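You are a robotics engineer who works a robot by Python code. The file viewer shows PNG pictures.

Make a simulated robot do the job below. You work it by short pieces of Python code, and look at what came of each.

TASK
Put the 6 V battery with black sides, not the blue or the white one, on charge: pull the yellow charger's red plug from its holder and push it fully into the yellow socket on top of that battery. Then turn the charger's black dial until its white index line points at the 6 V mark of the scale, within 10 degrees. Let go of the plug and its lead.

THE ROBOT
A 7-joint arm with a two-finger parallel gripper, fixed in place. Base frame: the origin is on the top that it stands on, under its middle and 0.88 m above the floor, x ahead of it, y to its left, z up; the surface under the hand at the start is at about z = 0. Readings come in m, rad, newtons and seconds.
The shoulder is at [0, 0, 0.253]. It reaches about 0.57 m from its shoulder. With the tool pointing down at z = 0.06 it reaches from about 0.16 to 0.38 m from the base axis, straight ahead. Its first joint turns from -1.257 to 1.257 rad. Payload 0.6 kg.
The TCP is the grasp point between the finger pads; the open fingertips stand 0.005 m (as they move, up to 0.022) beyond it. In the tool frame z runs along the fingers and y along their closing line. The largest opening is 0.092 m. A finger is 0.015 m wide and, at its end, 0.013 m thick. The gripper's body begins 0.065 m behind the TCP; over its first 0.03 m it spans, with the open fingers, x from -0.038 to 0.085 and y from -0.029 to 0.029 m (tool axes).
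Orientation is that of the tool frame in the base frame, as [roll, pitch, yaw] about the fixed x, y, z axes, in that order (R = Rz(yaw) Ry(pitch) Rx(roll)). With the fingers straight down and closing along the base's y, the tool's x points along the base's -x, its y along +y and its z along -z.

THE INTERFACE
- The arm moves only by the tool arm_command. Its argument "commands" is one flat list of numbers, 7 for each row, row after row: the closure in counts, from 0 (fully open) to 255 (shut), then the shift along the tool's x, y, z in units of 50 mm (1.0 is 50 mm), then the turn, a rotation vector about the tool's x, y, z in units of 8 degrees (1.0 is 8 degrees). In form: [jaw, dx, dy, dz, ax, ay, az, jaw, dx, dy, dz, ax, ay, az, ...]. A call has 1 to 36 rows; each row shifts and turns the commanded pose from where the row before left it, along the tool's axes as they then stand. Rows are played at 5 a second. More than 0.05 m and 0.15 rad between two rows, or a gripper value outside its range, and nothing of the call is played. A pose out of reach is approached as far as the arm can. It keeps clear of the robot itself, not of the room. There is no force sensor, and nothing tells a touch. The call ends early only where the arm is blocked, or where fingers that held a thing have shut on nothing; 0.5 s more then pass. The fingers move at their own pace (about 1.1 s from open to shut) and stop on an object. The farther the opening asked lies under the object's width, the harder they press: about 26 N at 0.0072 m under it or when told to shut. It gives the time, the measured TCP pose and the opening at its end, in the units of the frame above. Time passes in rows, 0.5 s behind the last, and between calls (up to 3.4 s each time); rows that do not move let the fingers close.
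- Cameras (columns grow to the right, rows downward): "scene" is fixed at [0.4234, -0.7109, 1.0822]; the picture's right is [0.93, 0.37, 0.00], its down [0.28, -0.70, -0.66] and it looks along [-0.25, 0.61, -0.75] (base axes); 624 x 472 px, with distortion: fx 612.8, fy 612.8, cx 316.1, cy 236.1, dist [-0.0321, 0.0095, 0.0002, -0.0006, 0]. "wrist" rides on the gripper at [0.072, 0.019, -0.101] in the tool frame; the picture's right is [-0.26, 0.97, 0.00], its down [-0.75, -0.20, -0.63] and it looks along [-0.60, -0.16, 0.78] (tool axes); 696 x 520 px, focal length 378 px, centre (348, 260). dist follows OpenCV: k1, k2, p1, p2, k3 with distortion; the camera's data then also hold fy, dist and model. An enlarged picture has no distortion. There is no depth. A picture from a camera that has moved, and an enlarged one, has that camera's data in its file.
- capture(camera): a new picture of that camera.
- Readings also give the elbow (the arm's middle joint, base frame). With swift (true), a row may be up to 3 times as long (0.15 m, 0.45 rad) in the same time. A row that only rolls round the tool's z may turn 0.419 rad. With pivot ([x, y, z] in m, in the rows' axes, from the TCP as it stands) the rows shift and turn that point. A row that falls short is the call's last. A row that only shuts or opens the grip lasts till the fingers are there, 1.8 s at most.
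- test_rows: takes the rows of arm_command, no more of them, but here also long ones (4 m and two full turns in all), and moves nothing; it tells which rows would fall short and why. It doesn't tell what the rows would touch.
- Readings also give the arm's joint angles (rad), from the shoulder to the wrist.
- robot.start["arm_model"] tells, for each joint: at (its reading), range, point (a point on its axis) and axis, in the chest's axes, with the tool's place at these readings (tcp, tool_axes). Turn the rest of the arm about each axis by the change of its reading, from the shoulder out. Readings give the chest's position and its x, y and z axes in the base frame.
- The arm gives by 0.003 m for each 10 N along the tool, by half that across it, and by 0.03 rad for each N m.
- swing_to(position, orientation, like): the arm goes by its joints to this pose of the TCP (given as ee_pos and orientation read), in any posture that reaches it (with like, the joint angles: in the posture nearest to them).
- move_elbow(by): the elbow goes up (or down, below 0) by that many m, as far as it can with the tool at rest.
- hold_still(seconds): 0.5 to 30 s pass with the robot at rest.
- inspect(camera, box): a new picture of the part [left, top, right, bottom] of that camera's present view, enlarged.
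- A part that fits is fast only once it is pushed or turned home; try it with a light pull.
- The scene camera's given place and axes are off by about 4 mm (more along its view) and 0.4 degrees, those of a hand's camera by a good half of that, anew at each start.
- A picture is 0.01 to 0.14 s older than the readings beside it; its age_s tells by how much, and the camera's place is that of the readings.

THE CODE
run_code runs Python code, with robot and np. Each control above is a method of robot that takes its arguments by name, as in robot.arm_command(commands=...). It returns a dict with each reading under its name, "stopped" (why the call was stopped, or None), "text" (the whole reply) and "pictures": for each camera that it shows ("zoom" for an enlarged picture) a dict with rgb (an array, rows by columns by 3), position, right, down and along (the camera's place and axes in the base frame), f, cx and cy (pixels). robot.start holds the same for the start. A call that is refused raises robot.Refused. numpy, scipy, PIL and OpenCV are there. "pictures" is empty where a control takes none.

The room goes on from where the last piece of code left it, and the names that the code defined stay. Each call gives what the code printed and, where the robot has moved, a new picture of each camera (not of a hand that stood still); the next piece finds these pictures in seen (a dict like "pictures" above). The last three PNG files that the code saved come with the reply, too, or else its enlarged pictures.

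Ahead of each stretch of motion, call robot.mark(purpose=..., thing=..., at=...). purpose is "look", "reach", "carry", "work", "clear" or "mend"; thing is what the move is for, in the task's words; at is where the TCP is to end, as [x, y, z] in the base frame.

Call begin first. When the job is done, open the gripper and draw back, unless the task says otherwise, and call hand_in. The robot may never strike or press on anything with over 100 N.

Request:
begin()

```text
The code runs in /workdir/runs/start0.
time: 0.0
ee_pos: [0.2036, 0.0059, 0.3108]
orientation: [-3.141, 0.0, 3.141]
grip_width: 0.092
joint angles: [-0.03, -0.017, 0.0, 1.435, 0.0, 1.726, 0.03]
elbow: [0.0192, -0.0034, 0.4435]
chest position: [0.0006, 0.0009, 0.2519]
chest axes: [[1.0, 0.0002, 0.0], [-0.0002, 1.0, 0.0], [0.0, 0.0, 1.0]]
at 0 s; pictures: scene, wrist
```

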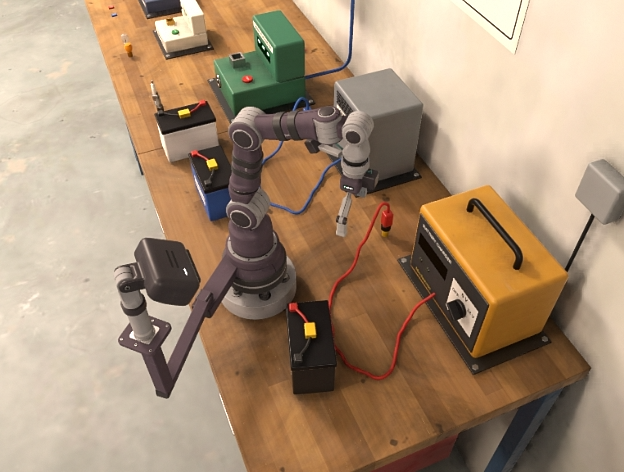

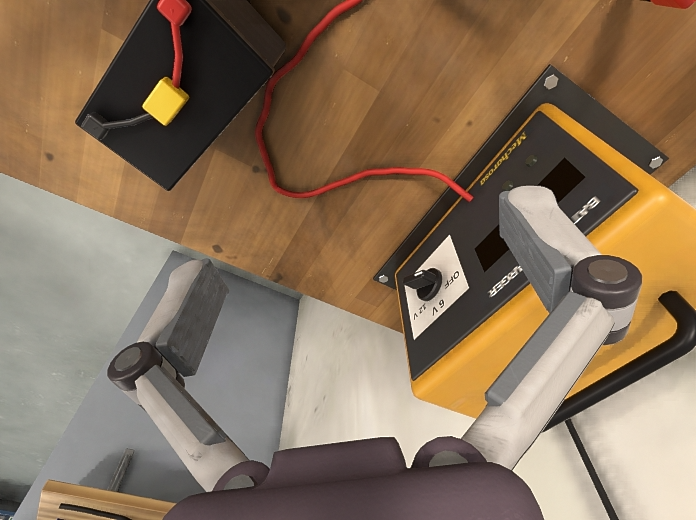

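```python
import numpy as np, cv2
from PIL import Image
s=robot.start
print(s.keys())
print(s['arm_model'])
for k,p in s['pictures'].items():
    print(k,{a:b for a,b in p.items() if a!='rgb'})
r=robot.inspect(camera='scene',box=[350,180,430,260]); print(r['text'])
z1=r['pictures']['zoom']
r=robot.inspect(camera='scene',box=[260,280,380,400]); z2=r['pictures']['zoom']
r=robot.inspect(camera='scene',box=[400,240,520,360]); z3=r['pictures']['zoom']
print({a:b for a,b in z3.items() if a!='rgb'}, z3['rgb'].shape)
```

```text
dict_keys(['stopped', 'text', 'time', 'ee_pos', 'orientation', 'grip_width', 'joint angles', 'elbow', 'chest position', 'chest axes', 'pictures', 'arm_model'])
{'at': [-0.02932, -0.01815, 0.0, 1.43431, 0.00017, 1.72543, 0.02915], 'range': [[-1.20428, 1.20428], [-1.46608, 2.05949], [-2.56563, 2.56563], [0.03491, 2.56563], [-1.46608, 1.46608], [-2.00713, 2.00713], [-3.00197, 3.00197]], 'point': [[0.0, 0.0, -0.103], [0.0, 0.0, 0.0], [-0.001, 0.0, 0.057], [0.0191, 0.0006, 0.1904], [0.1568, 0.0046, 0.2348], [0.2033, 0.006, 0.242], [0.2033, 0.006, 0.184]], 'axis': [[0.0, 0.0, -1.0], [-0.0293, 0.9996, 0.0], [-0.0182, -0.0005, 0.9998], [-0.0294, 0.9996, 0.0], [0.154, 0.0045, -0.9881], [-0.0293, 0.9996, 0.0], [0.0001, 0.0, -1.0]], 'slides': [False, False, False, False, False, False, False], 'tcp': [0.2033, 0.006, 0.058], 'tool_axes': [[-1.0, -0.0002, -0.0001], [-0.0002, 1.0, 0.0], [0.0001, 0.0, -1.0]]}
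scene {'position': array([ 0.4234, -0.7109,  1.0822]), 'right': array([0.9283, 0.3718, 0.    ]), 'down': array([ 0.2786, -0.6956, -0.6622]), 'along': array([-0.2462,  0.6147, -0.7493]), 'f': 612.8, 'cx': 316.1, 'cy': 236.1, 'fy': 612.8, 'dist': array([-0.0321,  0.0095,  0.0002, -0.0006,  0.    ]), 'model': 'radial', 'age_s': 0.048}
wrist {'position': array([0.1325, 0.0256, 0.413 ]), 'right': array([2.614e-01, 9.653e-01, 6.000e-04]), 'down': array([ 0.7532, -0.2044,  0.6253]), 'along': array([ 0.6036, -0.1629, -0.7805]), 'f': 377.6, 'cx': 348.0, 'cy': 260.0, 'age_s': 0.053}
5.88 times; it has an f, cx and cy of its own
{'position': array([ 0.4234, -0.7109,  1.0822]), 'right': array([0.9283, 0.3718, 0.    ]), 'down': array([ 0.2786, -0.6956, -0.6622]), 'along': array([-0.2462,  0.6147, -0.7493]), 'f': 2393.2, 'cx': -252.3, 'cy': -15.1, 'age_s': 0.048} (471, 624, 3)
at 0 s; pictures: 002_zoom.png, 003_zoom.png, 004_zoom.png
```

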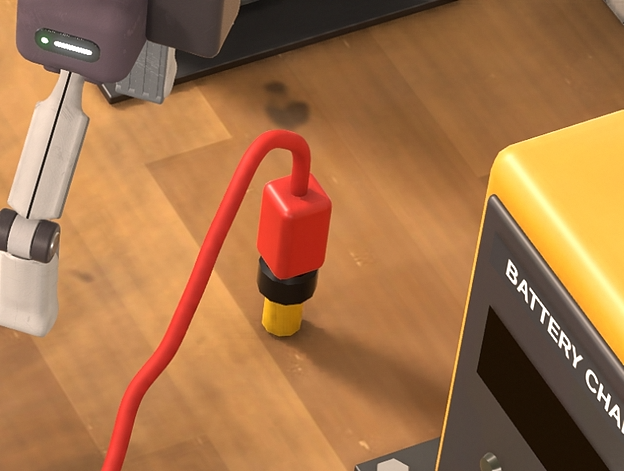

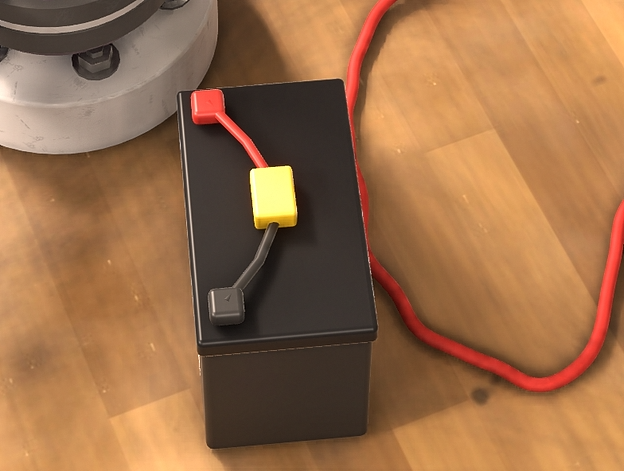

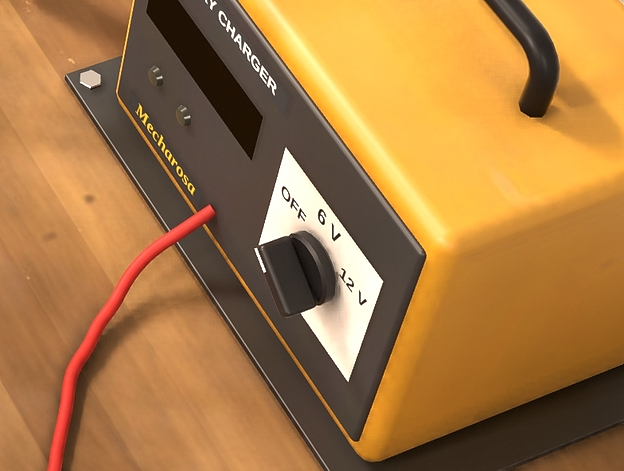

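```python
r=robot.inspect(camera='wrist',box=[110,55,226,142]); z4=r['pictures']['zoom']
r=robot.inspect(camera='wrist',box=[370,230,510,340]); z5=r['pictures']['zoom']
r=robot.inspect(camera='scene',box=[285,310,335,350]); z6=r['pictures']['zoom']
```

```text
at 0 s; pictures: 005_zoom.png, 006_zoom.png, 007_zoom.png
```

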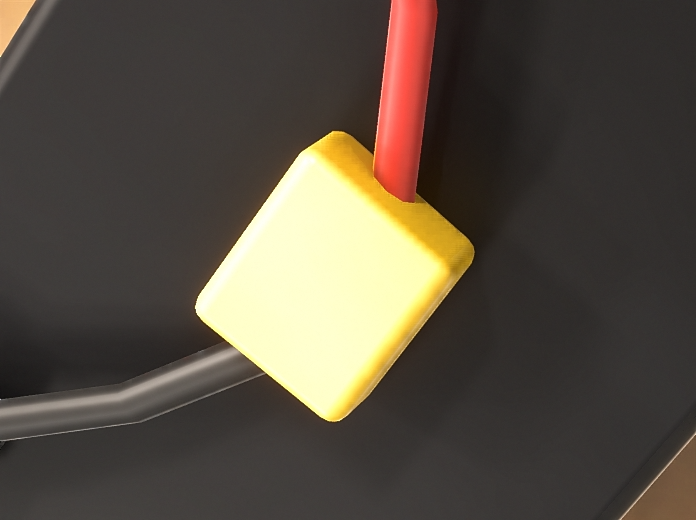

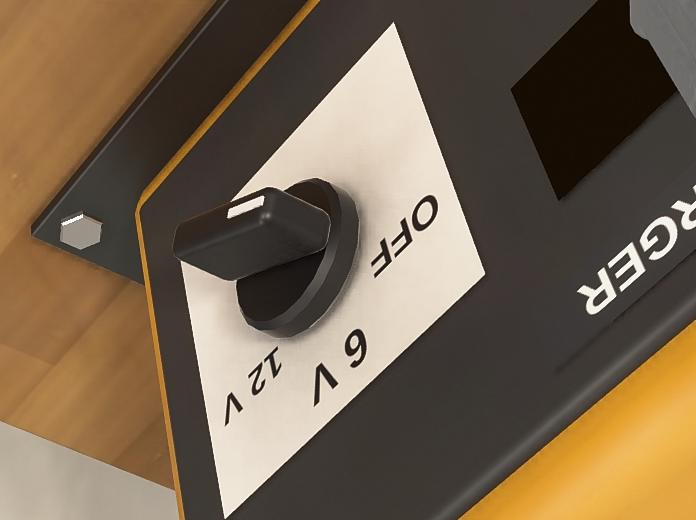

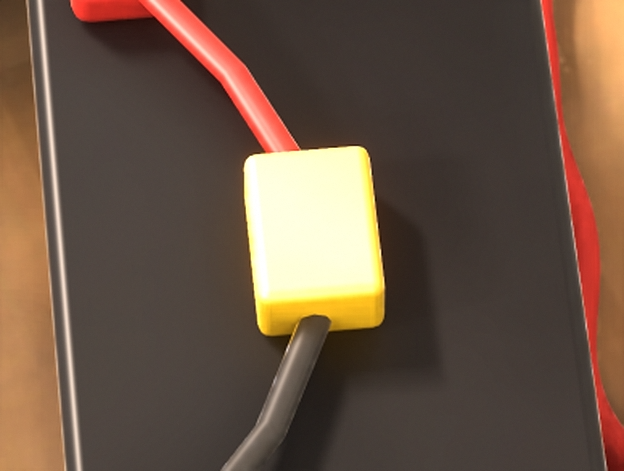

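```python
r=robot.inspect(camera='scene',box=[145,75,225,165]); 
r=robot.inspect(camera='scene',box=[180,140,250,220]); 
r=robot.inspect(camera='scene',box=[365,200,410,245]); z7=r['pictures']['zoom']
```

```text
at 0 s; pictures: 008_zoom.png, 009_zoom.png, 010_zoom.png
```

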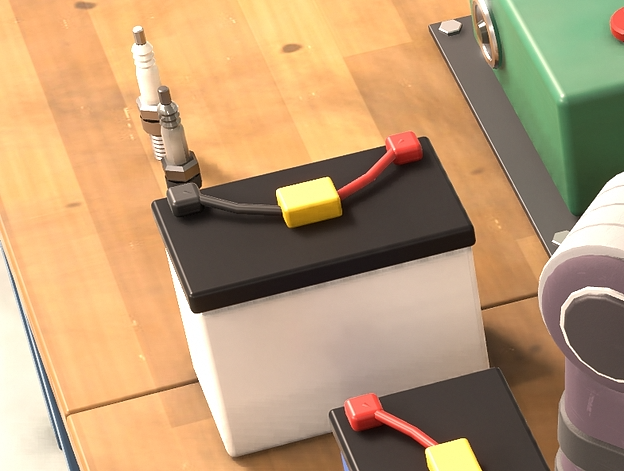

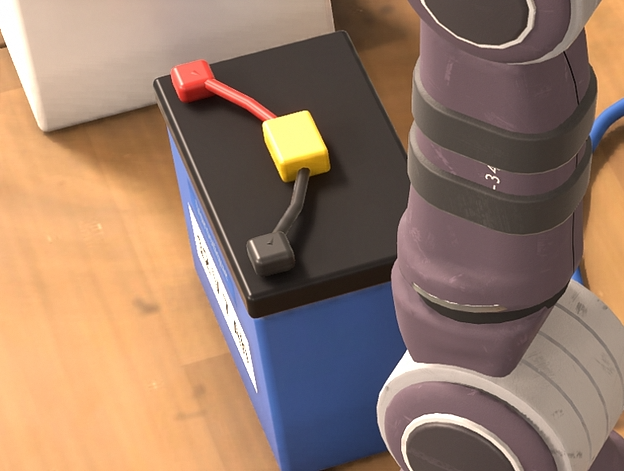

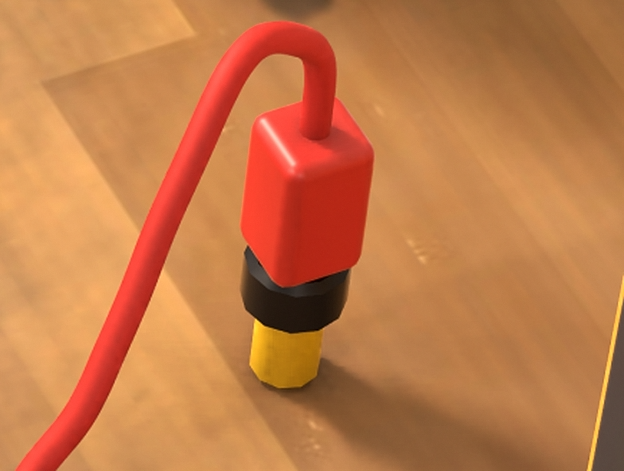

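```python
from scipy.spatial.transform import Rotation as Rot
def ray(p,u,v):
    if 'dist' in p:
        K=np.array([[p['f'],0,p['cx']],[0,p.get('fy',p['f']),p['cy']],[0,0,1]])
        x,y=cv2.undistortPoints(np.array([[[u,v]]],float),K,np.array(p['dist']))[0,0]
    else:
        x,y=(u-p['cx'])/p['f'],(v-p['cy'])/p['f']
    d=np.array(p['along'])+x*np.array(p['right'])+y*np.array(p['down'])
    return np.array(p['position'],float),d/np.linalg.norm(d)
def onz(p,u,v,z):
    o,d=ray(p,u,v); return o+d*(z-o[2])/d[2]
def tri(*obs):
    A=np.zeros((3,3));b=np.zeros(3);rs=[ray(*o) for o in obs]
    for o,d in rs:
        M=np.eye(3)-np.outer(d,d);A+=M;b+=M@o
    X=np.linalg.solve(A,b)
    return X,[round(float(np.linalg.norm(np.cross(X-o,d)))*1000,2) for o,d in rs]
def proj(p,X):
    d=np.array(X)-p['position']; z=d@p['along']; x=d@p['right']/z; y=d@p['down']/z
    if 'dist' in p:
        k1,k2,p1,p2,k3=p['dist']; r2=x*x+y*y; f=1+k1*r2+k2*r2*r2
        x,y=x*f+2*p1*x*y+p2*(r2+2*x*x), y*f+p1*(r2+2*y*y)+2*p2*x*y
    return np.array([p['cx']+p['f']*x,p['cy']+p['f']*y])
np.set_printoptions(precision=4,suppress=True)
S0=s['pictures']['scene'];W0=s['pictures']['wrist']
# socket top corners
for a,b in [((246,157),(304,152)),((366,148),(449,265)),((380,290),(335,413)),((258,300),(197,306))]:
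    print('sock',tri((z6,*a),(z4,*b)))
# battery top corners
for a,b in [((345,80),(272,70)),((376,330),(169,189)),((198,343),(76,122))]:
    print('bat',tri((z2,*a),(W0,*b)))
print('bolt',tri((z3,91,77),(W0,551,81)))
print('plate corners')
for a,b in [((287,148),(484,273)),((383,283),(224,517))]:
    print(tri((z3,*a),(z5,*b)))
print('holder base',onz(z7,284,365,0))
im=z4['rgb'].astype(float)
ch=im[120:430,190:480,2]; 
o=np.clip((ch-np.percentile(ch[100:200,100:180],1)+10)*6,0,255).astype(np.uint8)
Image.fromarray(o).resize((580,620)).save('a.png')
```

```text
sock (array([ 0.1652, -0.1263,  0.1121]), [0.41, 0.41])
sock (array([ 0.182 , -0.1166,  0.1106]), [0.36, 0.36])
sock (array([ 0.1944, -0.1408,  0.1114]), [0.05, 0.05])
sock (array([ 0.1775, -0.15  ,  0.1121]), [0.04, 0.04])
bat (array([ 0.1834, -0.0483,  0.0935]), [0.82, 0.82])
bat (array([ 0.25  , -0.1778,  0.0994]), [0.55, 0.55])
bat (array([ 0.1761, -0.216 ,  0.1016]), [0.4, 0.4])
bolt (array([ 0.2815,  0.1998, -0.0116]), [5.04, 5.04])
plate corners
(array([0.4045, 0.0698, 0.1381]), [5.96, 5.96])
(array([0.4659, 0.0058, 0.1397]), [5.87, 5.87])
holder base [0.2172 0.241  0.    ]
at 0 s; pictures: a.png
```

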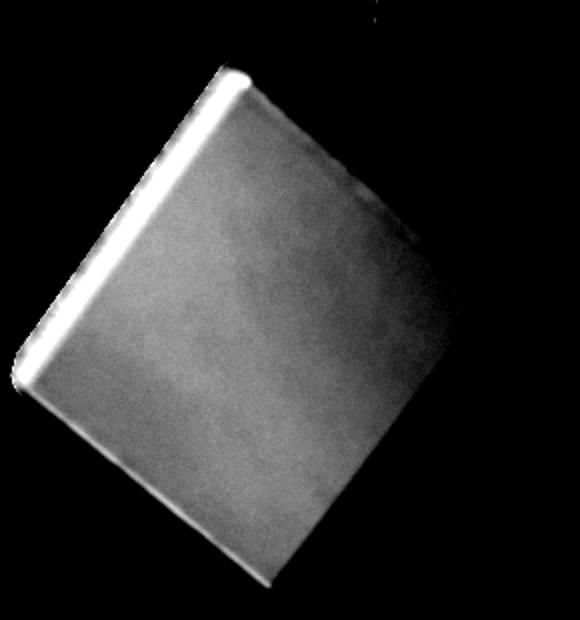

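```python
r=robot.inspect(camera='scene',box=[265,80,365,180]); 
r=robot.inspect(camera='wrist',box=[556,0,696,105]); z8=r['pictures']['zoom']
r=robot.inspect(camera='scene',box=[260,160,600,420]); z9=r['pictures']['zoom']
```

```text
at 0 s; pictures: 011_zoom.png, 012_zoom.png, 013_zoom.png
```

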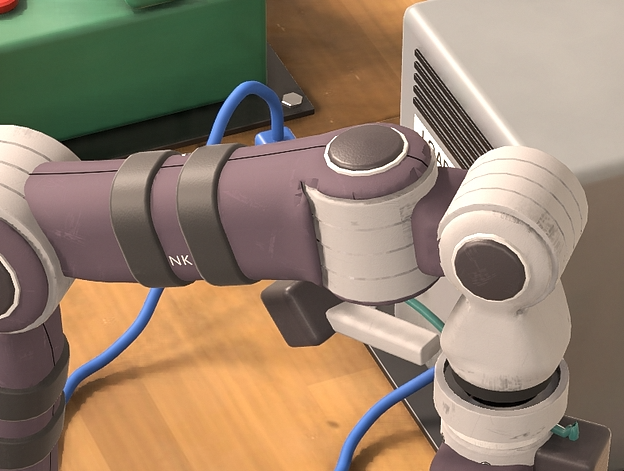

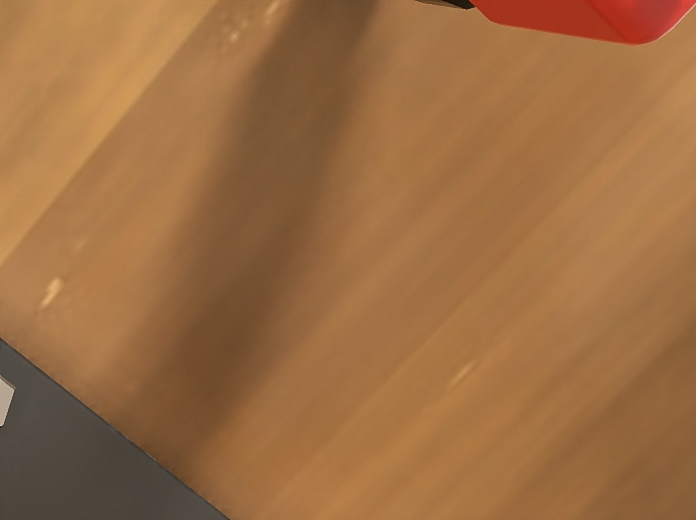

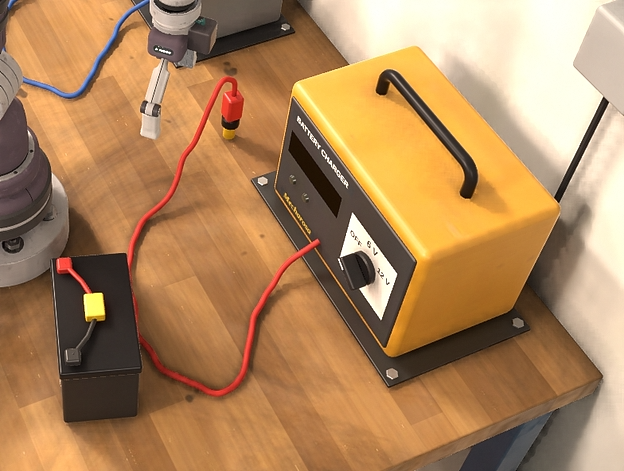

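```python
B=onz(z7,284,362,0);print(B, z7['f'])
for h in [0,.01,.02,.03,.04,.05,.06,.07,.08,.09,.1,.11,.12]:
    print(h,proj(z7,B+[0,0,h]),proj(z8,B+[0,0,h]))
for zt in [0.075,0.078]:
    C=np.array([onz(z7,*c,zt) for c in [(250,119),(338,94),(379,148),(294,177)]])
    print(C,C.mean(0))
    for i in range(4):
        e=C[(i+1)%4]-C[i];print(np.linalg.norm(e),np.degrees(np.arctan2(e[1],e[0])))
# table features seen in both
print(tri((z2,480,396),(W0,218,249)))
print(tri((z9,392,373),(W0,383,279)))
print(tri((z9,262,181),(W0,551,81)))
print(tri((z7,418,250),(z8,240,30)))
```

```text
[0.2169 0.2419 0.    ] 6415.2
0 [284.0271 362.0622] [248.0971 -33.557 ]
0.01 [287.7771 332.4752] [278.2731 -29.3742]
0.02 [291.5663 302.5787] [309.9099 -24.9889]
0.03 [295.3954 272.3678] [343.1161 -20.3861]
0.04 [299.265  241.8375] [378.0115 -15.5492]
0.05 [303.1757 210.9826] [414.7283 -10.4598]
0.06 [307.1282 179.7981] [453.413   -5.0976]
0.07 [311.1232 148.2785] [494.2282   0.5599]
0.08 [315.1613 116.4185] [537.3547   6.5378]
0.09 [319.2432  84.2125] [582.9948  12.8641]
0.1 [323.3698  51.6549] [631.3746  19.5701]
0.11 [327.5416  18.7398] [682.7487  26.6912]
0.12 [331.7595 -14.5387] [737.4037  34.2671]
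[[0.203  0.2406 0.075 ]
 [0.2185 0.255  0.075 ]
 [0.2316 0.2427 0.075 ]
 [0.2171 0.2276 0.075 ]] [0.2176 0.2415 0.075 ]
0.021118360437609535 42.75924145790559
0.017910093521831334 -43.154599788709326
0.020900277999536237 -133.83502331030857
0.019167433253854924 137.34124083709628
[[0.2037 0.2378 0.078 ]
 [0.2191 0.2521 0.078 ]
 [0.2322 0.2399 0.078 ]
 [0.2177 0.2248 0.078 ]] [0.2182 0.2386 0.078 ]
0.021055458252032824 42.75924145790555
0.017856747333819468 -43.15459978870909
0.020838025384367034 -133.83502331030812
0.01911034201104172 137.3412408370958
(array([ 0.3163, -0.178 ,  0.0911]), [15.29, 15.29])
(array([ 0.4936, -0.0233,  0.0013]), [4.79, 4.79])
(array([ 0.2811,  0.1994, -0.0123]), [5.87, 5.87])
(array([0.2316, 0.2399, 0.0312]), [16.43, 16.43])
at 0 s; pictures: none, as the robot has not moved
```

```python
def projN(p,X):
    d=np.asarray(X)-p['position']; z=d@p['along']; x=d@p['right']/z; y=d@p['down']/z
    if 'dist' in p:
        k1,k2,p1,p2,k3=p['dist']; r2=x*x+y*y; f=1+k1*r2+k2*r2*r2
        x,y=x*f+2*p1*x*y+p2*(r2+2*x*x), y*f+p1*(r2+2*y*y)+2*p2*x*y
    return np.stack([p['cx']+p['f']*x,p['cy']+p['f']*y],-1)
def rect(p,O,eu,ev,nu,nv,res):
    u,v=np.meshgrid(np.arange(nu),np.arange(nv))
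    X=np.array(O)+u[...,None]*res*np.array(eu)+v[...,None]*res*np.array(ev)
    m=projN(p,X).astype(np.float32)
    return cv2.remap(np.ascontiguousarray(p['rgb']),m[...,0],m[...,1],cv2.INTER_CUBIC)
a=rect(z9,[0.05,0.32,0],[1,0,0],[0,-1,0],700,850,0.0007)
b=rect(W0,[0.05,0.32,0],[1,0,0],[0,-1,0],700,850,0.0007)
Image.fromarray(np.hstack([a,b])).save('a.png')
```

```text
at 0 s; pictures: a.png
```

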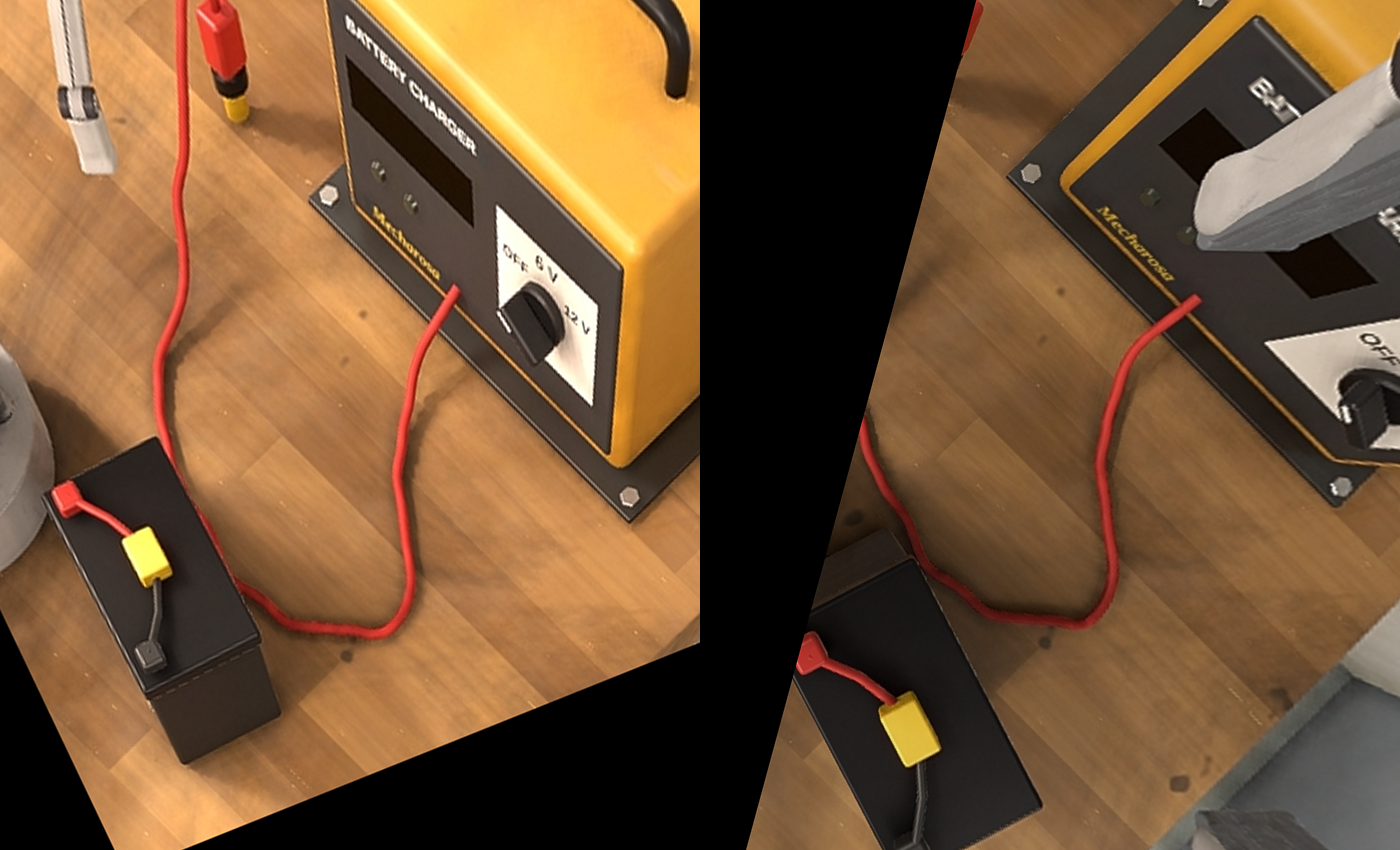

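```python
from scipy.spatial.transform import Slerp
st={'p':np.array(s['ee_pos']),'R':Rot.from_euler('xyz',s['orientation']).as_matrix(),'jaw':0}
log=[]
def upd(r):
    st['p']=np.array(r['ee_pos']);st['R']=Rot.from_euler('xyz',r['orientation']).as_matrix();st['r']=r
    log.append(r)
    print('stopped',r['stopped'],'t',r['time'],'p',st['p'],'rpy',r['orientation'],'w',r['grip_width'],'q',r['joint angles'])
def Rdown(yaw):  # yaw in deg from the start orientation
    return Rot.from_euler('z',yaw,degrees=True).as_matrix()@np.diag([-1.,1,-1])
def rows_from(poses,p=None,R=None):
    p=st['p'] if p is None else p;R=st['R'] if R is None else R;out=[]
    for P,Q,j in poses:
        d=R.T@(P-p)/0.05;a=np.degrees(Rot.from_matrix(R.T@Q).as_rotvec())/8
        out+=[float(j),*map(float,d),*map(float,a)];p,R=P,Q
    return out
def ease(t): return 0.5*(t*t*(3-2*t))+0.5*t if False else t*t*(3-2*t)
def line(P,Q,j,n,p=None,R=None,j0=None):
    p=st['p'] if p is None else p;R=st['R'] if R is None else R;j0=st['jaw'] if j0 is None else j0
    sl=Slerp([0,1],Rot.from_matrix([R,Q]));P=np.array(P,float)
    return [(p+(P-p)*ease(i/n),sl(ease(i/n)).as_matrix(),round(j0+(j-j0)*i/n)) for i in range(1,n+1)]
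def play(poses):
    r=robot.arm_command(commands=rows_from(poses));st['jaw']=poses[-1][2];upd(r);return r
def test(poses,**k):
    print(robot.test_rows(commands=rows_from(poses,**k))['text'])
P=[0.217,0.25,0.155]
ps=line(P,Rdown(43.5),90,11)
test(ps+[(np.array([0.217,0.25,0.065]),Rdown(43.5),90)])
robot.mark(purpose='reach',thing="the yellow charger's red plug",at=P)
r=play(ps)
print(r['text']); print(r['pictures'].keys())
```

```text
every row is in reach
stopped None t 2.6 p [0.2176 0.2506 0.1543] rpy [-3.139, -0.008, -2.382] w 0.0597 q [-0.834, 0.752, 0.105, 1.131, 0.241, 1.258, -0.077]
time: 2.6
ee_pos: [0.2176, 0.2506, 0.1543]
orientation: [-3.139, -0.008, -2.382]
grip_width: 0.0597
joint angles: [-0.834, 0.752, 0.105, 1.131, 0.241, 1.258, -0.077]
elbow: [0.0982, 0.1103, 0.3757]
joints allow a turn about the tool's z of: [4.189, -4.363]
chest position: [0.0006, 0.0009, 0.2519]
chest axes: [[1.0, 0.0, 0.0], [0.0, 1.0, 0.0], [0.0, 0.0, 1.0]]
dict_keys([])
at 3 s; pictures: scene, wrist
```

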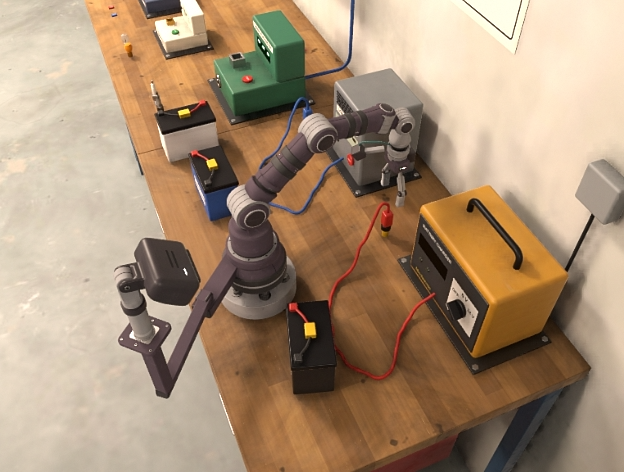

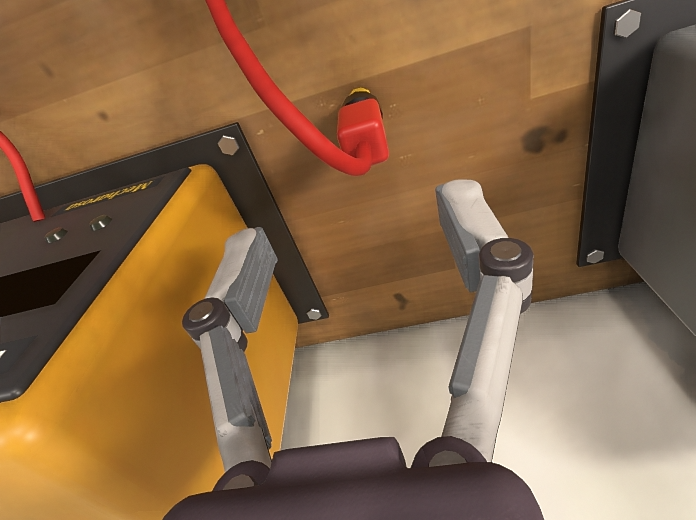

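```python
W1=seen['wrist'];S1=seen['scene'];T1=(st['p'].copy(),st['R'].copy())
r=robot.inspect(camera='wrist',box=[300,80,420,180]); y1=r['pictures']['zoom']
r=robot.inspect(camera='scene',box=[340,150,450,245]); y2=r['pictures']['zoom']
r=robot.inspect(camera='wrist',box=[200,100,320,190]); y3=r['pictures']['zoom']
```

```text
at 3 s; pictures: 017_zoom.png, 018_zoom.png, 019_zoom.png
```

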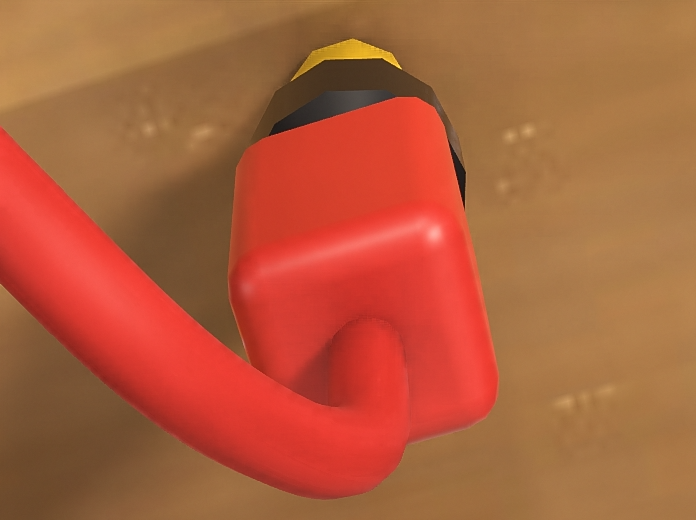

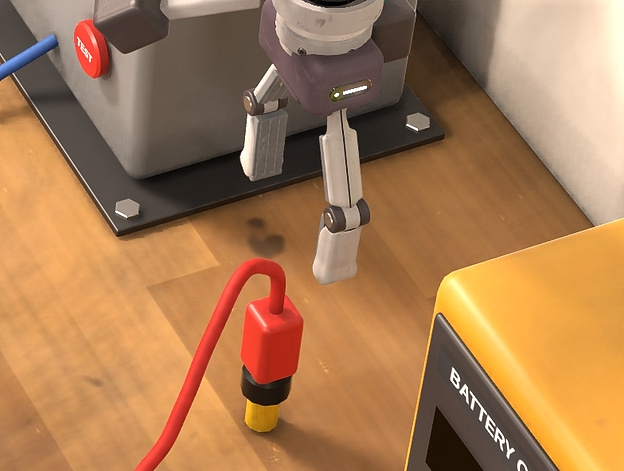

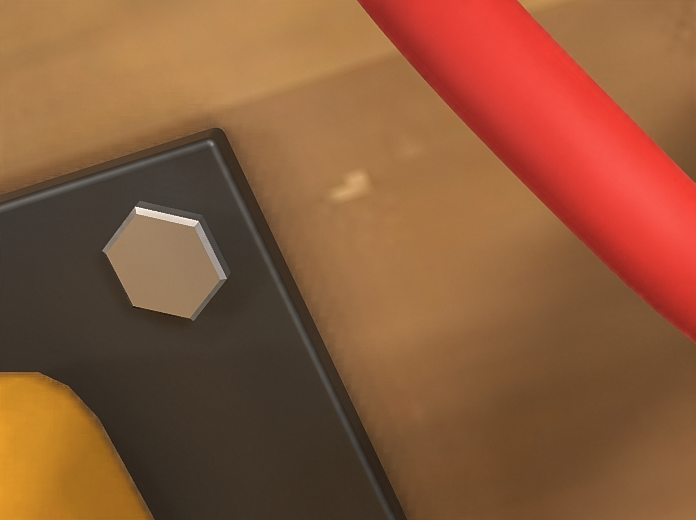

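```python
sc=[]
for box in [[330,170,440,253],[320,240,430,323],[330,310,440,393]]:
    sc.append(robot.inspect(camera='scene',box=box)['pictures']['zoom'])
O=[0.10,0.40,0];res=0.0004
a=rect(sc[0],O,[1,0,0],[0,-1,0],650,900,res);a2=rect(sc[1],O,[1,0,0],[0,-1,0],650,900,res)
a=np.where(a2.sum(-1,keepdims=True)>0,a2,a)
b=rect(W1,O,[1,0,0],[0,-1,0],650,900,res)
c=rect(W0,O,[1,0,0],[0,-1,0],650,900,res)
Image.fromarray(np.hstack([a,b,c])).save('a.png')
print(tri((y3,165,265),(W0,551,81)))
print(tri((y3,350,186),(z8,52,293)))
print(tri((y1,366,350),(z7,316,131)))
```

```text
(array([0.275 , 0.192 , 0.0179]), [0.38, 0.38])
(array([0.26  , 0.2072, 0.0111]), [0.27, 0.27])
(array([0.2168, 0.2585, 0.0613]), [3.29, 3.29])
at 3 s; pictures: a.png
```

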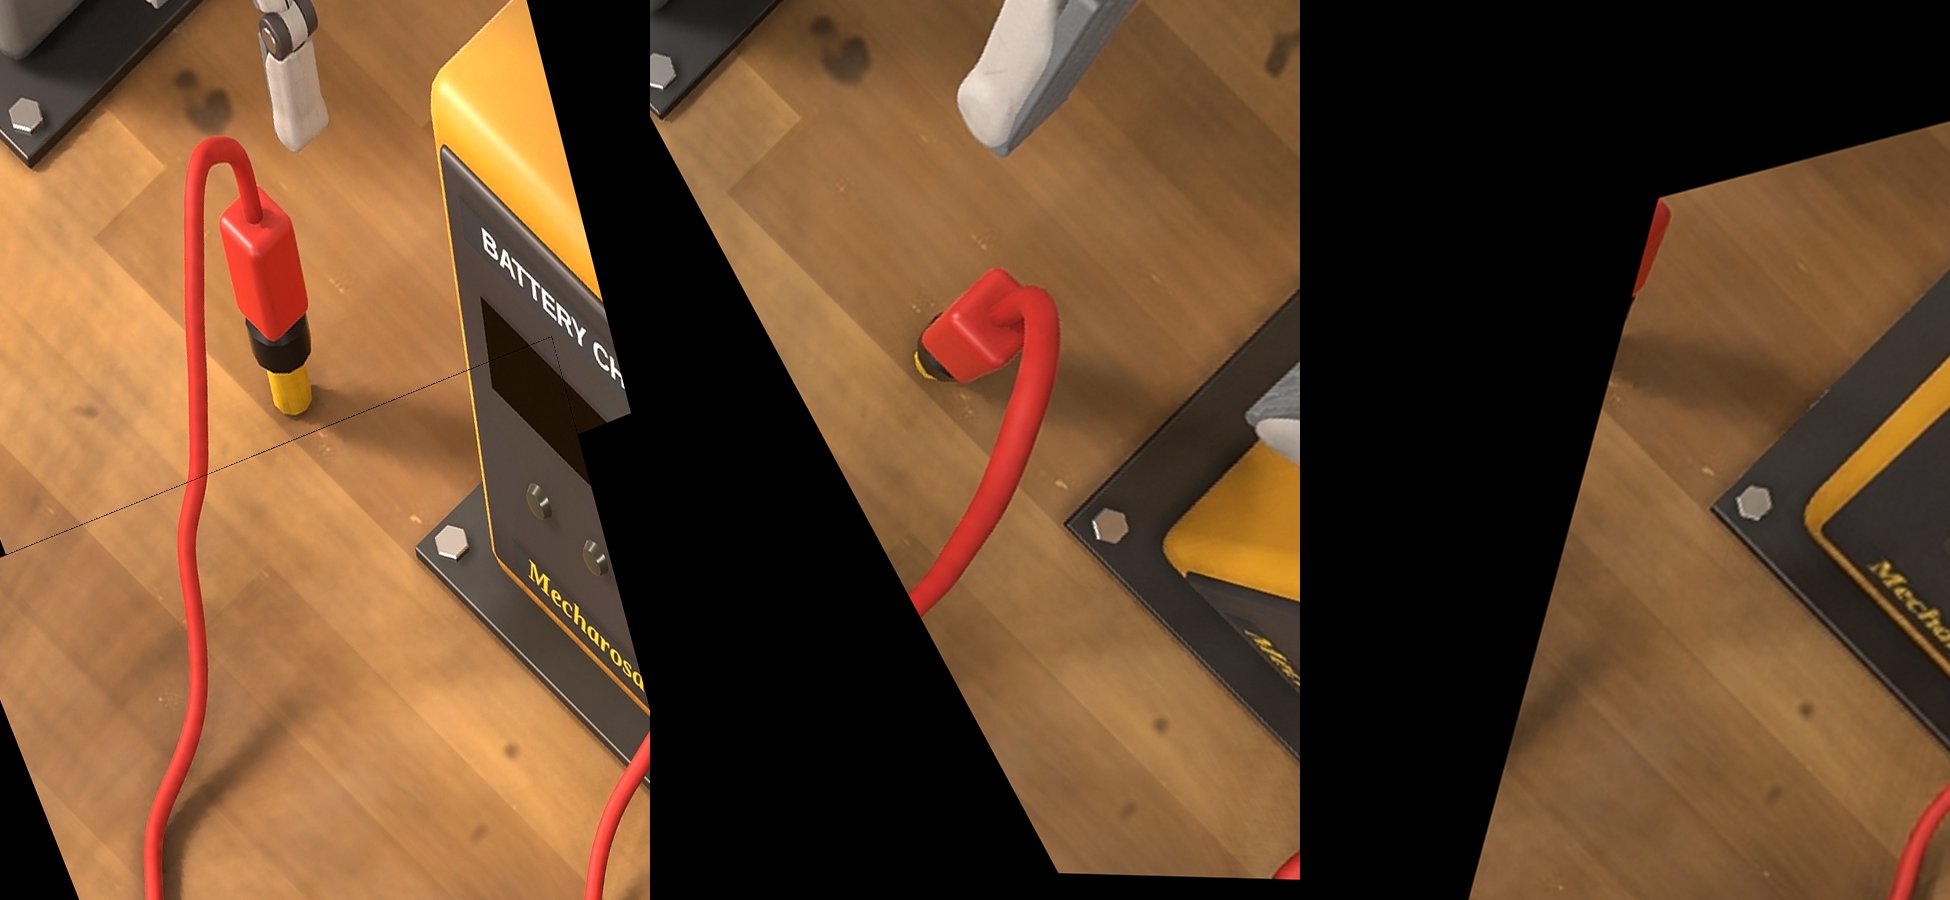

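```python
def hp(im):
    g=np.log(cv2.cvtColor(im,cv2.COLOR_RGB2GRAY).astype(np.float32)+5)
    return cv2.GaussianBlur(g,(0,0),1.5)-cv2.GaussianBlur(g,(0,0),7)
def woodmask(im):
    h=cv2.cvtColor(im,cv2.COLOR_RGB2HSV)
    m=((h[...,0]>=9)&(h[...,0]<=19)&(h[...,1]>90)&(h[...,1]<185)&(h[...,2]>70)).astype(np.uint8)
    m=cv2.morphologyEx(m,cv2.MORPH_CLOSE,np.ones((7,7),np.uint8))
    return cv2.erode(m,np.ones((21,21),np.uint8))
def match(pa,pb,O=(0.05,0.45,0),nu=1100,nv=1500,res=0.0005,half=36,srch=48,thr=0.6,step=36):
    a=rect(pa,O,[1,0,0],[0,-1,0],nu,nv,res);b=rect(pb,O,[1,0,0],[0,-1,0],nu,nv,res)
    ha,hb=hp(a),hp(b);ma,mb=woodmask(a),woodmask(b);out=[];m=half+srch
    for v in range(m,nv-m,step):
        for u in range(m,nu-m,step):
            if ma[v-half:v+half+1,u-half:u+half+1].min()==0: continue
            if mb[v-m:v+m,u-m:u+m].mean()<0.3: continue
            c=cv2.matchTemplate(hb[v-m:v+m+1,u-m:u+m+1],ha[v-half:v+half+1,u-half:u+half+1],cv2.TM_CCOEFF_NORMED)
            _,mx,_,(i,j)=cv2.minMaxLoc(c)
            if mx<thr or min(i,j)<1 or max(i,j)>=2*srch: continue
            c2=c.copy();c2[max(0,j-6):j+7,max(0,i-6):i+7]=-1
            if c2.max()>mx-0.15: continue
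            U,V=u+i-srch,v+j-srch
            if mb[V-half:V+half+1,U-half:U+half+1].min()==0: continue
            du=0.5*(c[j,i-1]-c[j,i+1])/(c[j,i-1]-2*mx+c[j,i+1]);dv=0.5*(c[j-1,i]-c[j+1,i])/(c[j-1,i]-2*mx+c[j+1,i])
            Xa=np.array(O)+[u*res,-v*res,0];Xb=np.array(O)+[(U+du)*res,-(V+dv)*res,0]
            out.append((proj(pa,Xa),proj(pb,Xb),Xa,Xb,mx))
    return out
M=[]
for i,p in enumerate(sc):
    for n,w in [('W0',W0),('W1',W1)]:
        m=match(p,w);print(i,n,len(m))
        for x in m: print('   ',x[2][:2],(x[3]-x[2])[:2]*1000,round(x[4],2)); M.append((('S',p,x[0]),(n,w,x[1])))
m=match(W0,W1);print(len(m))
for x in m: print('   ',x[2][:2],(x[3]-x[2])[:2]*1000,round(x[4],2)); M.append((('W0',W0,x[0]),('W1',W1,x[1])))
f1=robot.inspect(camera='wrist',box=[150,215,320,345])['pictures']['zoom']
f2=robot.inspect(camera='wrist',box=[400,170,570,300])['pictures']['zoom']
f3=robot.inspect(camera='scene',box=[365,160,425,210])['pictures']['zoom']
```

```text
0 W0 0
0 W1 0
1 W0 31
    [0.236 0.138] [-3.5444 17.4852] 0.9
    [0.254 0.138] [-3.3512 17.5224] 0.9
    [0.236 0.12 ] [-3.7103 16.7599] 0.89
    [0.254 0.12 ] [-3.1956 16.836 ] 0.91
    [0.272 0.12 ] [-2.9986 16.9511] 0.89
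    [0.236 0.102] [-3.8606 16.5559] 0.96
    [0.254 0.102] [-3.234  16.2634] 0.92
    [0.272 0.102] [-2.3994 16.1559] 0.95
    [0.29  0.102] [-2.0483 16.1134] 0.98
    [0.218 0.084] [-3.6586 15.8087] 0.89
    [0.236 0.084] [-3.554  15.9121] 0.97
    [0.254 0.084] [-2.9675 15.5836] 0.96
    [0.272 0.084] [-2.2464 15.2938] 0.92
    [0.29  0.084] [-2.0899 15.849 ] 0.97
    [0.308 0.084] [-2.0206 15.9428] 0.97
    [0.218 0.066] [-3.9299 15.0727] 0.95
    [0.236 0.066] [-2.8833 15.1311] 0.95
    [0.254 0.066] [-2.695  14.8631] 0.97
    [0.272 0.066] [-2.4865 14.9647] 0.95
    [0.29  0.066] [-2.1178 15.2447] 0.95
    [0.308 0.066] [-1.9753 15.4555] 0.95
    [0.218 0.048] [-3.7299 14.3879] 0.96
    [0.236 0.048] [-3.45   14.5407] 0.96
    [0.254 0.048] [-2.6009 14.4861] 0.94
    [0.272 0.048] [-2.2086 14.3627] 0.94
    [0.29  0.048] [-2.1341 14.5857] 0.92
    [0.218 0.03 ] [-3.5514 14.0989] 0.96
    [0.236 0.03 ] [-3.2054 13.7889] 0.96
    [0.254 0.03 ] [-2.9808 13.9622] 0.95
    [0.272 0.03 ] [-2.4528 14.3743] 0.91
    [0.218 0.012] [-3.3721 13.4234] 0.95
1 W1 8
    [0.254 0.138] [-2.0472 11.4366] 0.91
    [0.272 0.12 ] [-1.5349 11.0624] 0.92
    [0.272 0.102] [-0.9439 10.1222] 0.95
    [0.29  0.102] [-0.3863 10.1551] 0.97
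    [0.29  0.084] [-0.4211  9.8103] 0.96
    [0.308 0.084] [-0.32    9.9395] 0.96
    [0.29  0.066] [-0.5673  9.5689] 0.83
    [0.308 0.066] [-0.2637  9.6279] 0.91
2 W0 16
    [0.38  0.012] [-0.5155 13.8782] 0.77
    [ 0.38  -0.006] [-0.4707 13.4294] 0.9
    [ 0.236 -0.024] [-3.4128 12.8883] 0.92
    [ 0.254 -0.024] [-2.535  12.4911] 0.93
    [ 0.362 -0.024] [-0.5369 12.5658] 0.92
    [ 0.38  -0.024] [-0.3855 12.976 ] 0.91
    [ 0.236 -0.042] [-2.9364 12.1312] 0.93
    [ 0.254 -0.042] [-2.639  11.9644] 0.93
    [ 0.272 -0.042] [-2.0235 12.037 ] 0.9
    [ 0.38  -0.042] [-0.5766 12.3594] 0.94
    [ 0.272 -0.06 ] [-2.6103 11.8195] 0.92
    [ 0.38 -0.06] [-0.3362 12.1041] 0.95
    [ 0.398 -0.06 ] [-0.1322 11.9312] 0.89
    [ 0.38  -0.078] [-0.167  11.4372] 0.94
    [ 0.398 -0.078] [ 0.0599 11.5294] 0.96
    [ 0.38  -0.096] [-0.4206 11.0632] 0.96
2 W1 0
12
    [0.29 0.3 ] [ 1.2717 -4.7156] 0.92
    [0.308 0.3  ] [ 1.3342 -4.6835] 0.95
    [0.29  0.282] [ 1.6243 -4.8034] 0.94
    [0.254 0.156] [ 1.3564 -6.0288] 0.9
    [0.254 0.138] [ 1.3924 -6.0467] 0.92
    [0.272 0.138] [ 1.4627 -5.9446] 0.9
    [0.272 0.12 ] [ 1.4837 -6.0127] 0.96
    [0.29 0.12] [ 1.6731 -5.9589] 0.98
    [0.29  0.102] [ 1.6646 -6.0048] 0.98
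    [0.308 0.102] [ 1.703  -5.9629] 0.97
    [0.29  0.084] [ 1.6437 -6.2001] 0.96
    [0.308 0.084] [ 1.9648 -6.3528] 0.94
at 3 s; pictures: 023_zoom.png, 024_zoom.png, 025_zoom.png
```

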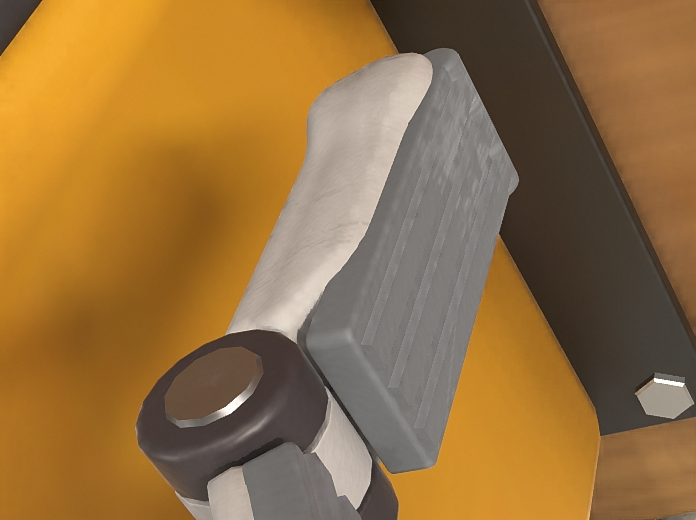

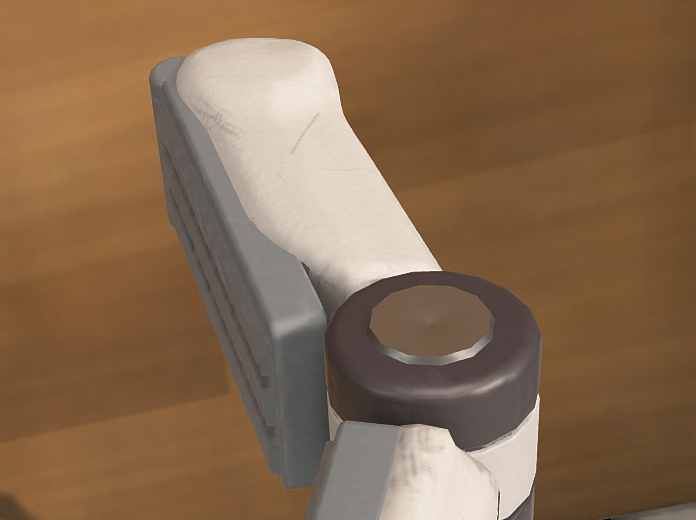

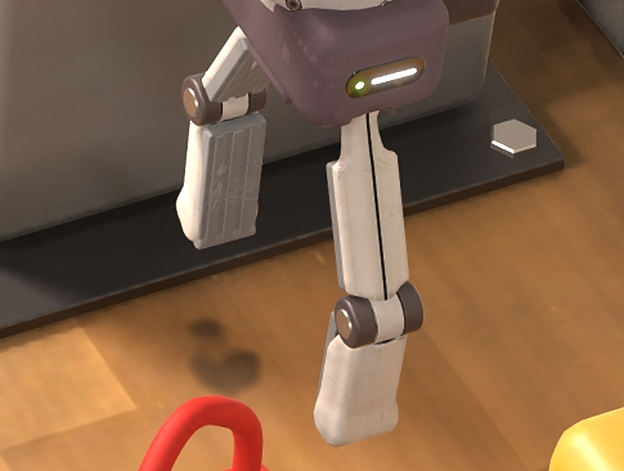

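```python
from scipy.optimize import least_squares
TP={'W0':(np.array(s['ee_pos']),Rot.from_euler('xyz',s['orientation']).as_matrix()),'W1':T1}
for n,w in [('W0',W0),('W1',W1),('W1',y1),('W1',f2)]:
    p,R=TP[n];print(R.T@(w['position']-p),R.T@w['right'],R.T@w['along'])
cal={'S':np.zeros(6),'W':np.zeros(6)}
def fix(n,p,c=None):
    c=cal if c is None else c
    q=dict(p);A=np.array([p['right'],p['down'],p['along']]).T
    e=c['S'] if n=='S' else c['W']
    pos=np.array(p['position'])+A@e[:3];A=A@Rot.from_rotvec(e[3:]).as_matrix()
    if n!='S' and n in c:
        D=Rot.from_rotvec(c[n][3:]).as_matrix();t=TP[n][0]
        pos=t+c[n][:3]+D@(pos-t);A=D@A
    q['position']=pos;q['right'],q['down'],q['along']=A.T;return q
def toolpt(n,x,c=None):
    c=cal if c is None else c
    e=c.get(n,np.zeros(6));return TP[n][0]+e[:3]+Rot.from_rotvec(e[3:]).as_matrix()@TP[n][1]@np.array(x)
def perp(p,uv,X):
    d=X-p['position'];return (proj(p,X)-uv)*(d@p['along'])/p['f']
FREE=[[('S',z3,(91,77)),('W0',W0,(551,81)),('W1',y3,(165,264))],
      [('S',z3,(287,148)),('W0',z5,(484,273))],[('S',z3,(383,283)),('W0',z5,(224,517))],
      [('S',f3,(514,133)),('W1',W1,(595,257))],[('S',y2,(127,207)),('W1',W1,(628,24))]]
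# manual table marks from the rectified pictures
def tb(u,v): return np.array([0.10+u*0.0004,0.40-v*0.0004,0])
M2=[(('S',sc[0],proj(sc[0],tb(*a))),('W1',W1,proj(W1,tb(b[0]-650,b[1])))) for a,b in [((164,166),(802,118)),((95,240),(727,192)),((186,79),(823,28)),((415,519),(1061,483))]]
PIV=[('W1',[(-1,'W1',f1,(214,386)),(1,'W1',f2,(430,321)),(-1,'S',f3,(343,323)),(1,'S',f3,(189,99))]),
     ('W0',[(-1,'W0',W0,(128,360)),(1,'W0',W0,(608,272))])]
def solve():
    names=list(TP)
    def unpack(x):
        c={'S':x[:6],'W':x[6:12]}
        for i,n in enumerate(names): c[n]=x[12+6*i:18+6*i]
        return c,x[12+6*len(names):]
    def f(x):
        c,y=unpack(x);r=[c['S']/[.004,.004,.006,.006,.006,.006],c['W']/[.0025,.0025,.003,.004,.004,.004],[y[0]/0.001]]
        for n in names: r.append(c[n]/[.0005,.0005,.0005,.002,.002,.002])
        cache={}
        def F(n,p):
            if id(p) not in cache: cache[id(p)]=fix(n,p,c)
            return cache[id(p)]
        for a,b in M[::2]+M2:
            r.append((onz(F(a[0],a[1]),*a[2],y[0])-onz(F(b[0],b[1]),*b[2],y[0]))[:2]/0.0005)
        for ob in FREE:
            X,_=tri(*[(F(n,p),*uv) for n,p,uv in ob])
            for n,p,uv in ob: r.append(perp(F(n,p),uv,X)/0.0005)
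        for k,(n,ob) in enumerate(PIV):
            for sg,cn,p,uv in ob:
                X=toolpt(n,[y[1],sg*y[2+2*k],y[3+2*k]],c);r.append(perp(F(cn,p),uv,X)/0.0003)
        return np.concatenate(r)
    x0=np.r_[np.zeros(12+6*len(names)),0,0.011,[0.04,-0.015]*len(PIV)]
    o=least_squares(f,x0,x_scale=0.001,loss='soft_l1');c,y=unpack(o.x);cal.update(c)
    print(c,y,o.cost,len(o.fun));print(np.round(o.fun[-40:],1));return o
o=solve()
print(tri((fix('W1',y1),366,350),(fix('S',z7),316,131)))
print(onz(fix('S',z7),284,362,0))
```

```text
[ 0.0711  0.0196 -0.1022] [-0.2608  0.9655 -0.0012] [-0.6037 -0.1621  0.7806]
[ 0.07    0.019  -0.1025] [-0.262   0.9651  0.    ] [-0.6048 -0.1642  0.7793]
[ 0.07    0.019  -0.1025] [-0.262   0.9651  0.    ] [-0.6048 -0.1642  0.7793]
[ 0.07    0.019  -0.1025] [-0.262   0.9651  0.    ] [-0.6048 -0.1642  0.7793]
{'S': array([ 0.0002, -0.0012, -0.0053,  0.0067,  0.0015, -0.0034]), 'W': array([-0.0003, -0.0021,  0.0056, -0.0045, -0.0004, -0.0004]), 'W0': array([ 0.    ,  0.    , -0.0001,  0.0001, -0.0006, -0.0003]), 'W1': array([-0.    , -0.    ,  0.    ,  0.0001, -0.0002,  0.    ])} [ 0.0003  0.0055  0.0402 -0.0256  0.0577 -0.0367] 14.80420037700845 135
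[ 1.7 -2.  -0.2  0.8 -0.3 -1.1 -0.8  0.6  0.8  0.7  0.1 -0.1  0.1 -0.1
 -0.1 -0.2  0.6 -0.5 -0.5 -0.5  0.1 -0.2 -0.3 -0.1  0.   0.  -0.   0.
  0.7 -0.1  0.8  0.1  0.5 -0.4 -0.4  0.4 -0.9  0.1 -0.7 -0.1]
(array([0.2154, 0.257 , 0.0767]), [0.25, 0.25])
[0.215 0.258 0.   ]
at 3 s; pictures: none, as the robot has not moved
```

```python
PAD=[('W1',0.0597,[(1,-1,0,'W1',f1,(452,50)),(-1,-1,0,'W1',f1,(519,183)),(1,-1,1,'W1',f1,(350,338)),(-1,-1,1,'W1',f1,(437,463)),
 (1,1,0,'W1',f2,(151,72)),(-1,1,0,'W1',f2,(168,220)),(1,1,1,'W1',f2,(275,335)),(-1,1,1,'W1',f2,(283,485)),
 (1,1,0,'S',f3,(198,248)),(-1,1,0,'S',f3,(255,235)),(1,1,1,'S',f3,(207,127)),(-1,1,1,'S',f3,(264,115))])]
def solve(verbose=True):
    names=list(TP)
    def unpack(x):
        c={'S':x[:6],'W':x[6:12]}
        for i,n in enumerate(names): c[n]=x[12+6*i:18+6*i]
        return c,x[12+6*len(names):]
    def f(x):
        c,y=unpack(x);r=[c['S']/[.004,.004,.006,.006,.006,.006],c['W']/[.0025,.0025,.003,.004,.004,.004],[y[0]/0.001]]
        for n in names: r.append(c[n]/[.0007,.0007,.0007,.002,.002,.002])
        cache={}
        def F(n,p):
            if id(p) not in cache: cache[id(p)]=fix(n,p,c)
            return cache[id(p)]
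        for a,b in M[::2]+M2:
            r.append((onz(F(a[0],a[1]),*a[2],y[0])-onz(F(b[0],b[1]),*b[2],y[0]))[:2]/0.0005)
        for ob in FREE:
            X,_=tri(*[(F(n,p),*uv) for n,p,uv in ob])
            for n,p,uv in ob: r.append(perp(F(n,p),uv,X)/0.0005)
        for k,(n,ob) in enumerate(PIV):
            for sg,cn,p,uv in ob:
                X=toolpt(n,[y[1],sg*y[2+2*k],y[3+2*k]],c);r.append(perp(F(cn,p),uv,X)/(0.0003 if k==0 else 0.001))
        for n,w,ob in PAD:
            for sx,sy,iz,cn,p,uv in ob:
                X=toolpt(n,[sx*y[-4],sy*y[-3],y[-2+iz]],c);r.append(perp(F(cn,p),uv,X)/0.0005)
        return np.concatenate(r)
    x0=np.r_[np.zeros(12+6*len(names)),0,0.011,[0.04,-0.025]*len(PIV),0.007,0.03,0.015,-0.02]
    o=least_squares(f,x0,x_scale=0.001,loss='soft_l1');c,y=unpack(o.x);cal.update(c)
    print(c,y,o.cost,len(o.fun));print(np.round(o.fun[-60:],1));return o
o=solve()
print(tri((fix('W1',y1),366,350),(fix('S',z7),316,131)))
print(onz(fix('S',z7),284,362,0))
def boxpts(c,yaw,a,b,z0,z1):
    R=Rot.from_euler('z',yaw,degrees=True).as_matrix()
    return np.array([np.r_[c,0]+R@[sx*a/2,sy*b/2,z] for z in (z0,z1) for sx,sy in [(1,1),(-1,1),(-1,-1),(1,-1)]])
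def drawbox(p,pts,im=None,col=(0,255,255)):
    im=np.ascontiguousarray(p['rgb']).copy() if im is None else im;u=projN(p,pts)
    for i in range(4):
        for a,b in [(i,(i+1)%4),(4+i,4+(i+1)%4),(i,i+4)]:
            cv2.line(im,tuple(np.round(u[a]).astype(int).tolist()),tuple(np.round(u[b]).astype(int).tolist()),col,1,cv2.LINE_AA)
    return im
X,_=tri((fix('W1',y1),366,350),(fix('S',z7),316,131))
bp=boxpts(X[:2],43.5,0.022,0.02,X[2]-0.036,X[2])
Image.fromarray(np.hstack([drawbox(fix('W1',y1),bp)[:471],drawbox(fix('S',z7),bp)])).save('a.png')
```

```text
{'S': array([-0.0004, -0.0008,  0.0003,  0.0071,  0.0002, -0.0021]), 'W': array([-0.0008, -0.0046,  0.0047, -0.0029, -0.0008, -0.0003]), 'W0': array([ 0.0003, -0.0005, -0.0004, -0.001 , -0.0015, -0.0007]), 'W1': array([-0.0003,  0.0004,  0.0001,  0.0004, -0.0001, -0.    ])} [ 0.0005  0.0085  0.04   -0.025   0.0575 -0.036   0.0073  0.0307  0.0138
 -0.022 ] 30.485442992057607 159
[-0.3 -1.2 -0.8  0.5  0.8  0.7  0.1 -0.1  0.2 -0.1 -0.1 -0.2  0.6 -0.5
 -0.6 -0.6  0.1 -0.2 -0.2 -0.1  0.1  0.   0.  -0.  -0.1 -0.   0.1  0.1
  0.5 -0.4 -0.4  0.5 -0.5  0.  -0.4 -0.1 -0.3 -0.1 -1.  -1.4  0.8  0.4
  0.8  1.8  0.8 -1.4  1.4 -1.6 -1.7  0.3 -0.7  2.2 -1.2 -1.  -1.8 -2.1
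  1.   2.8  0.9  1.3]
(array([0.2127, 0.2554, 0.0765]), [0.23, 0.23])
[0.2121 0.2565 0.    ]
at 3 s; pictures: a.png
```

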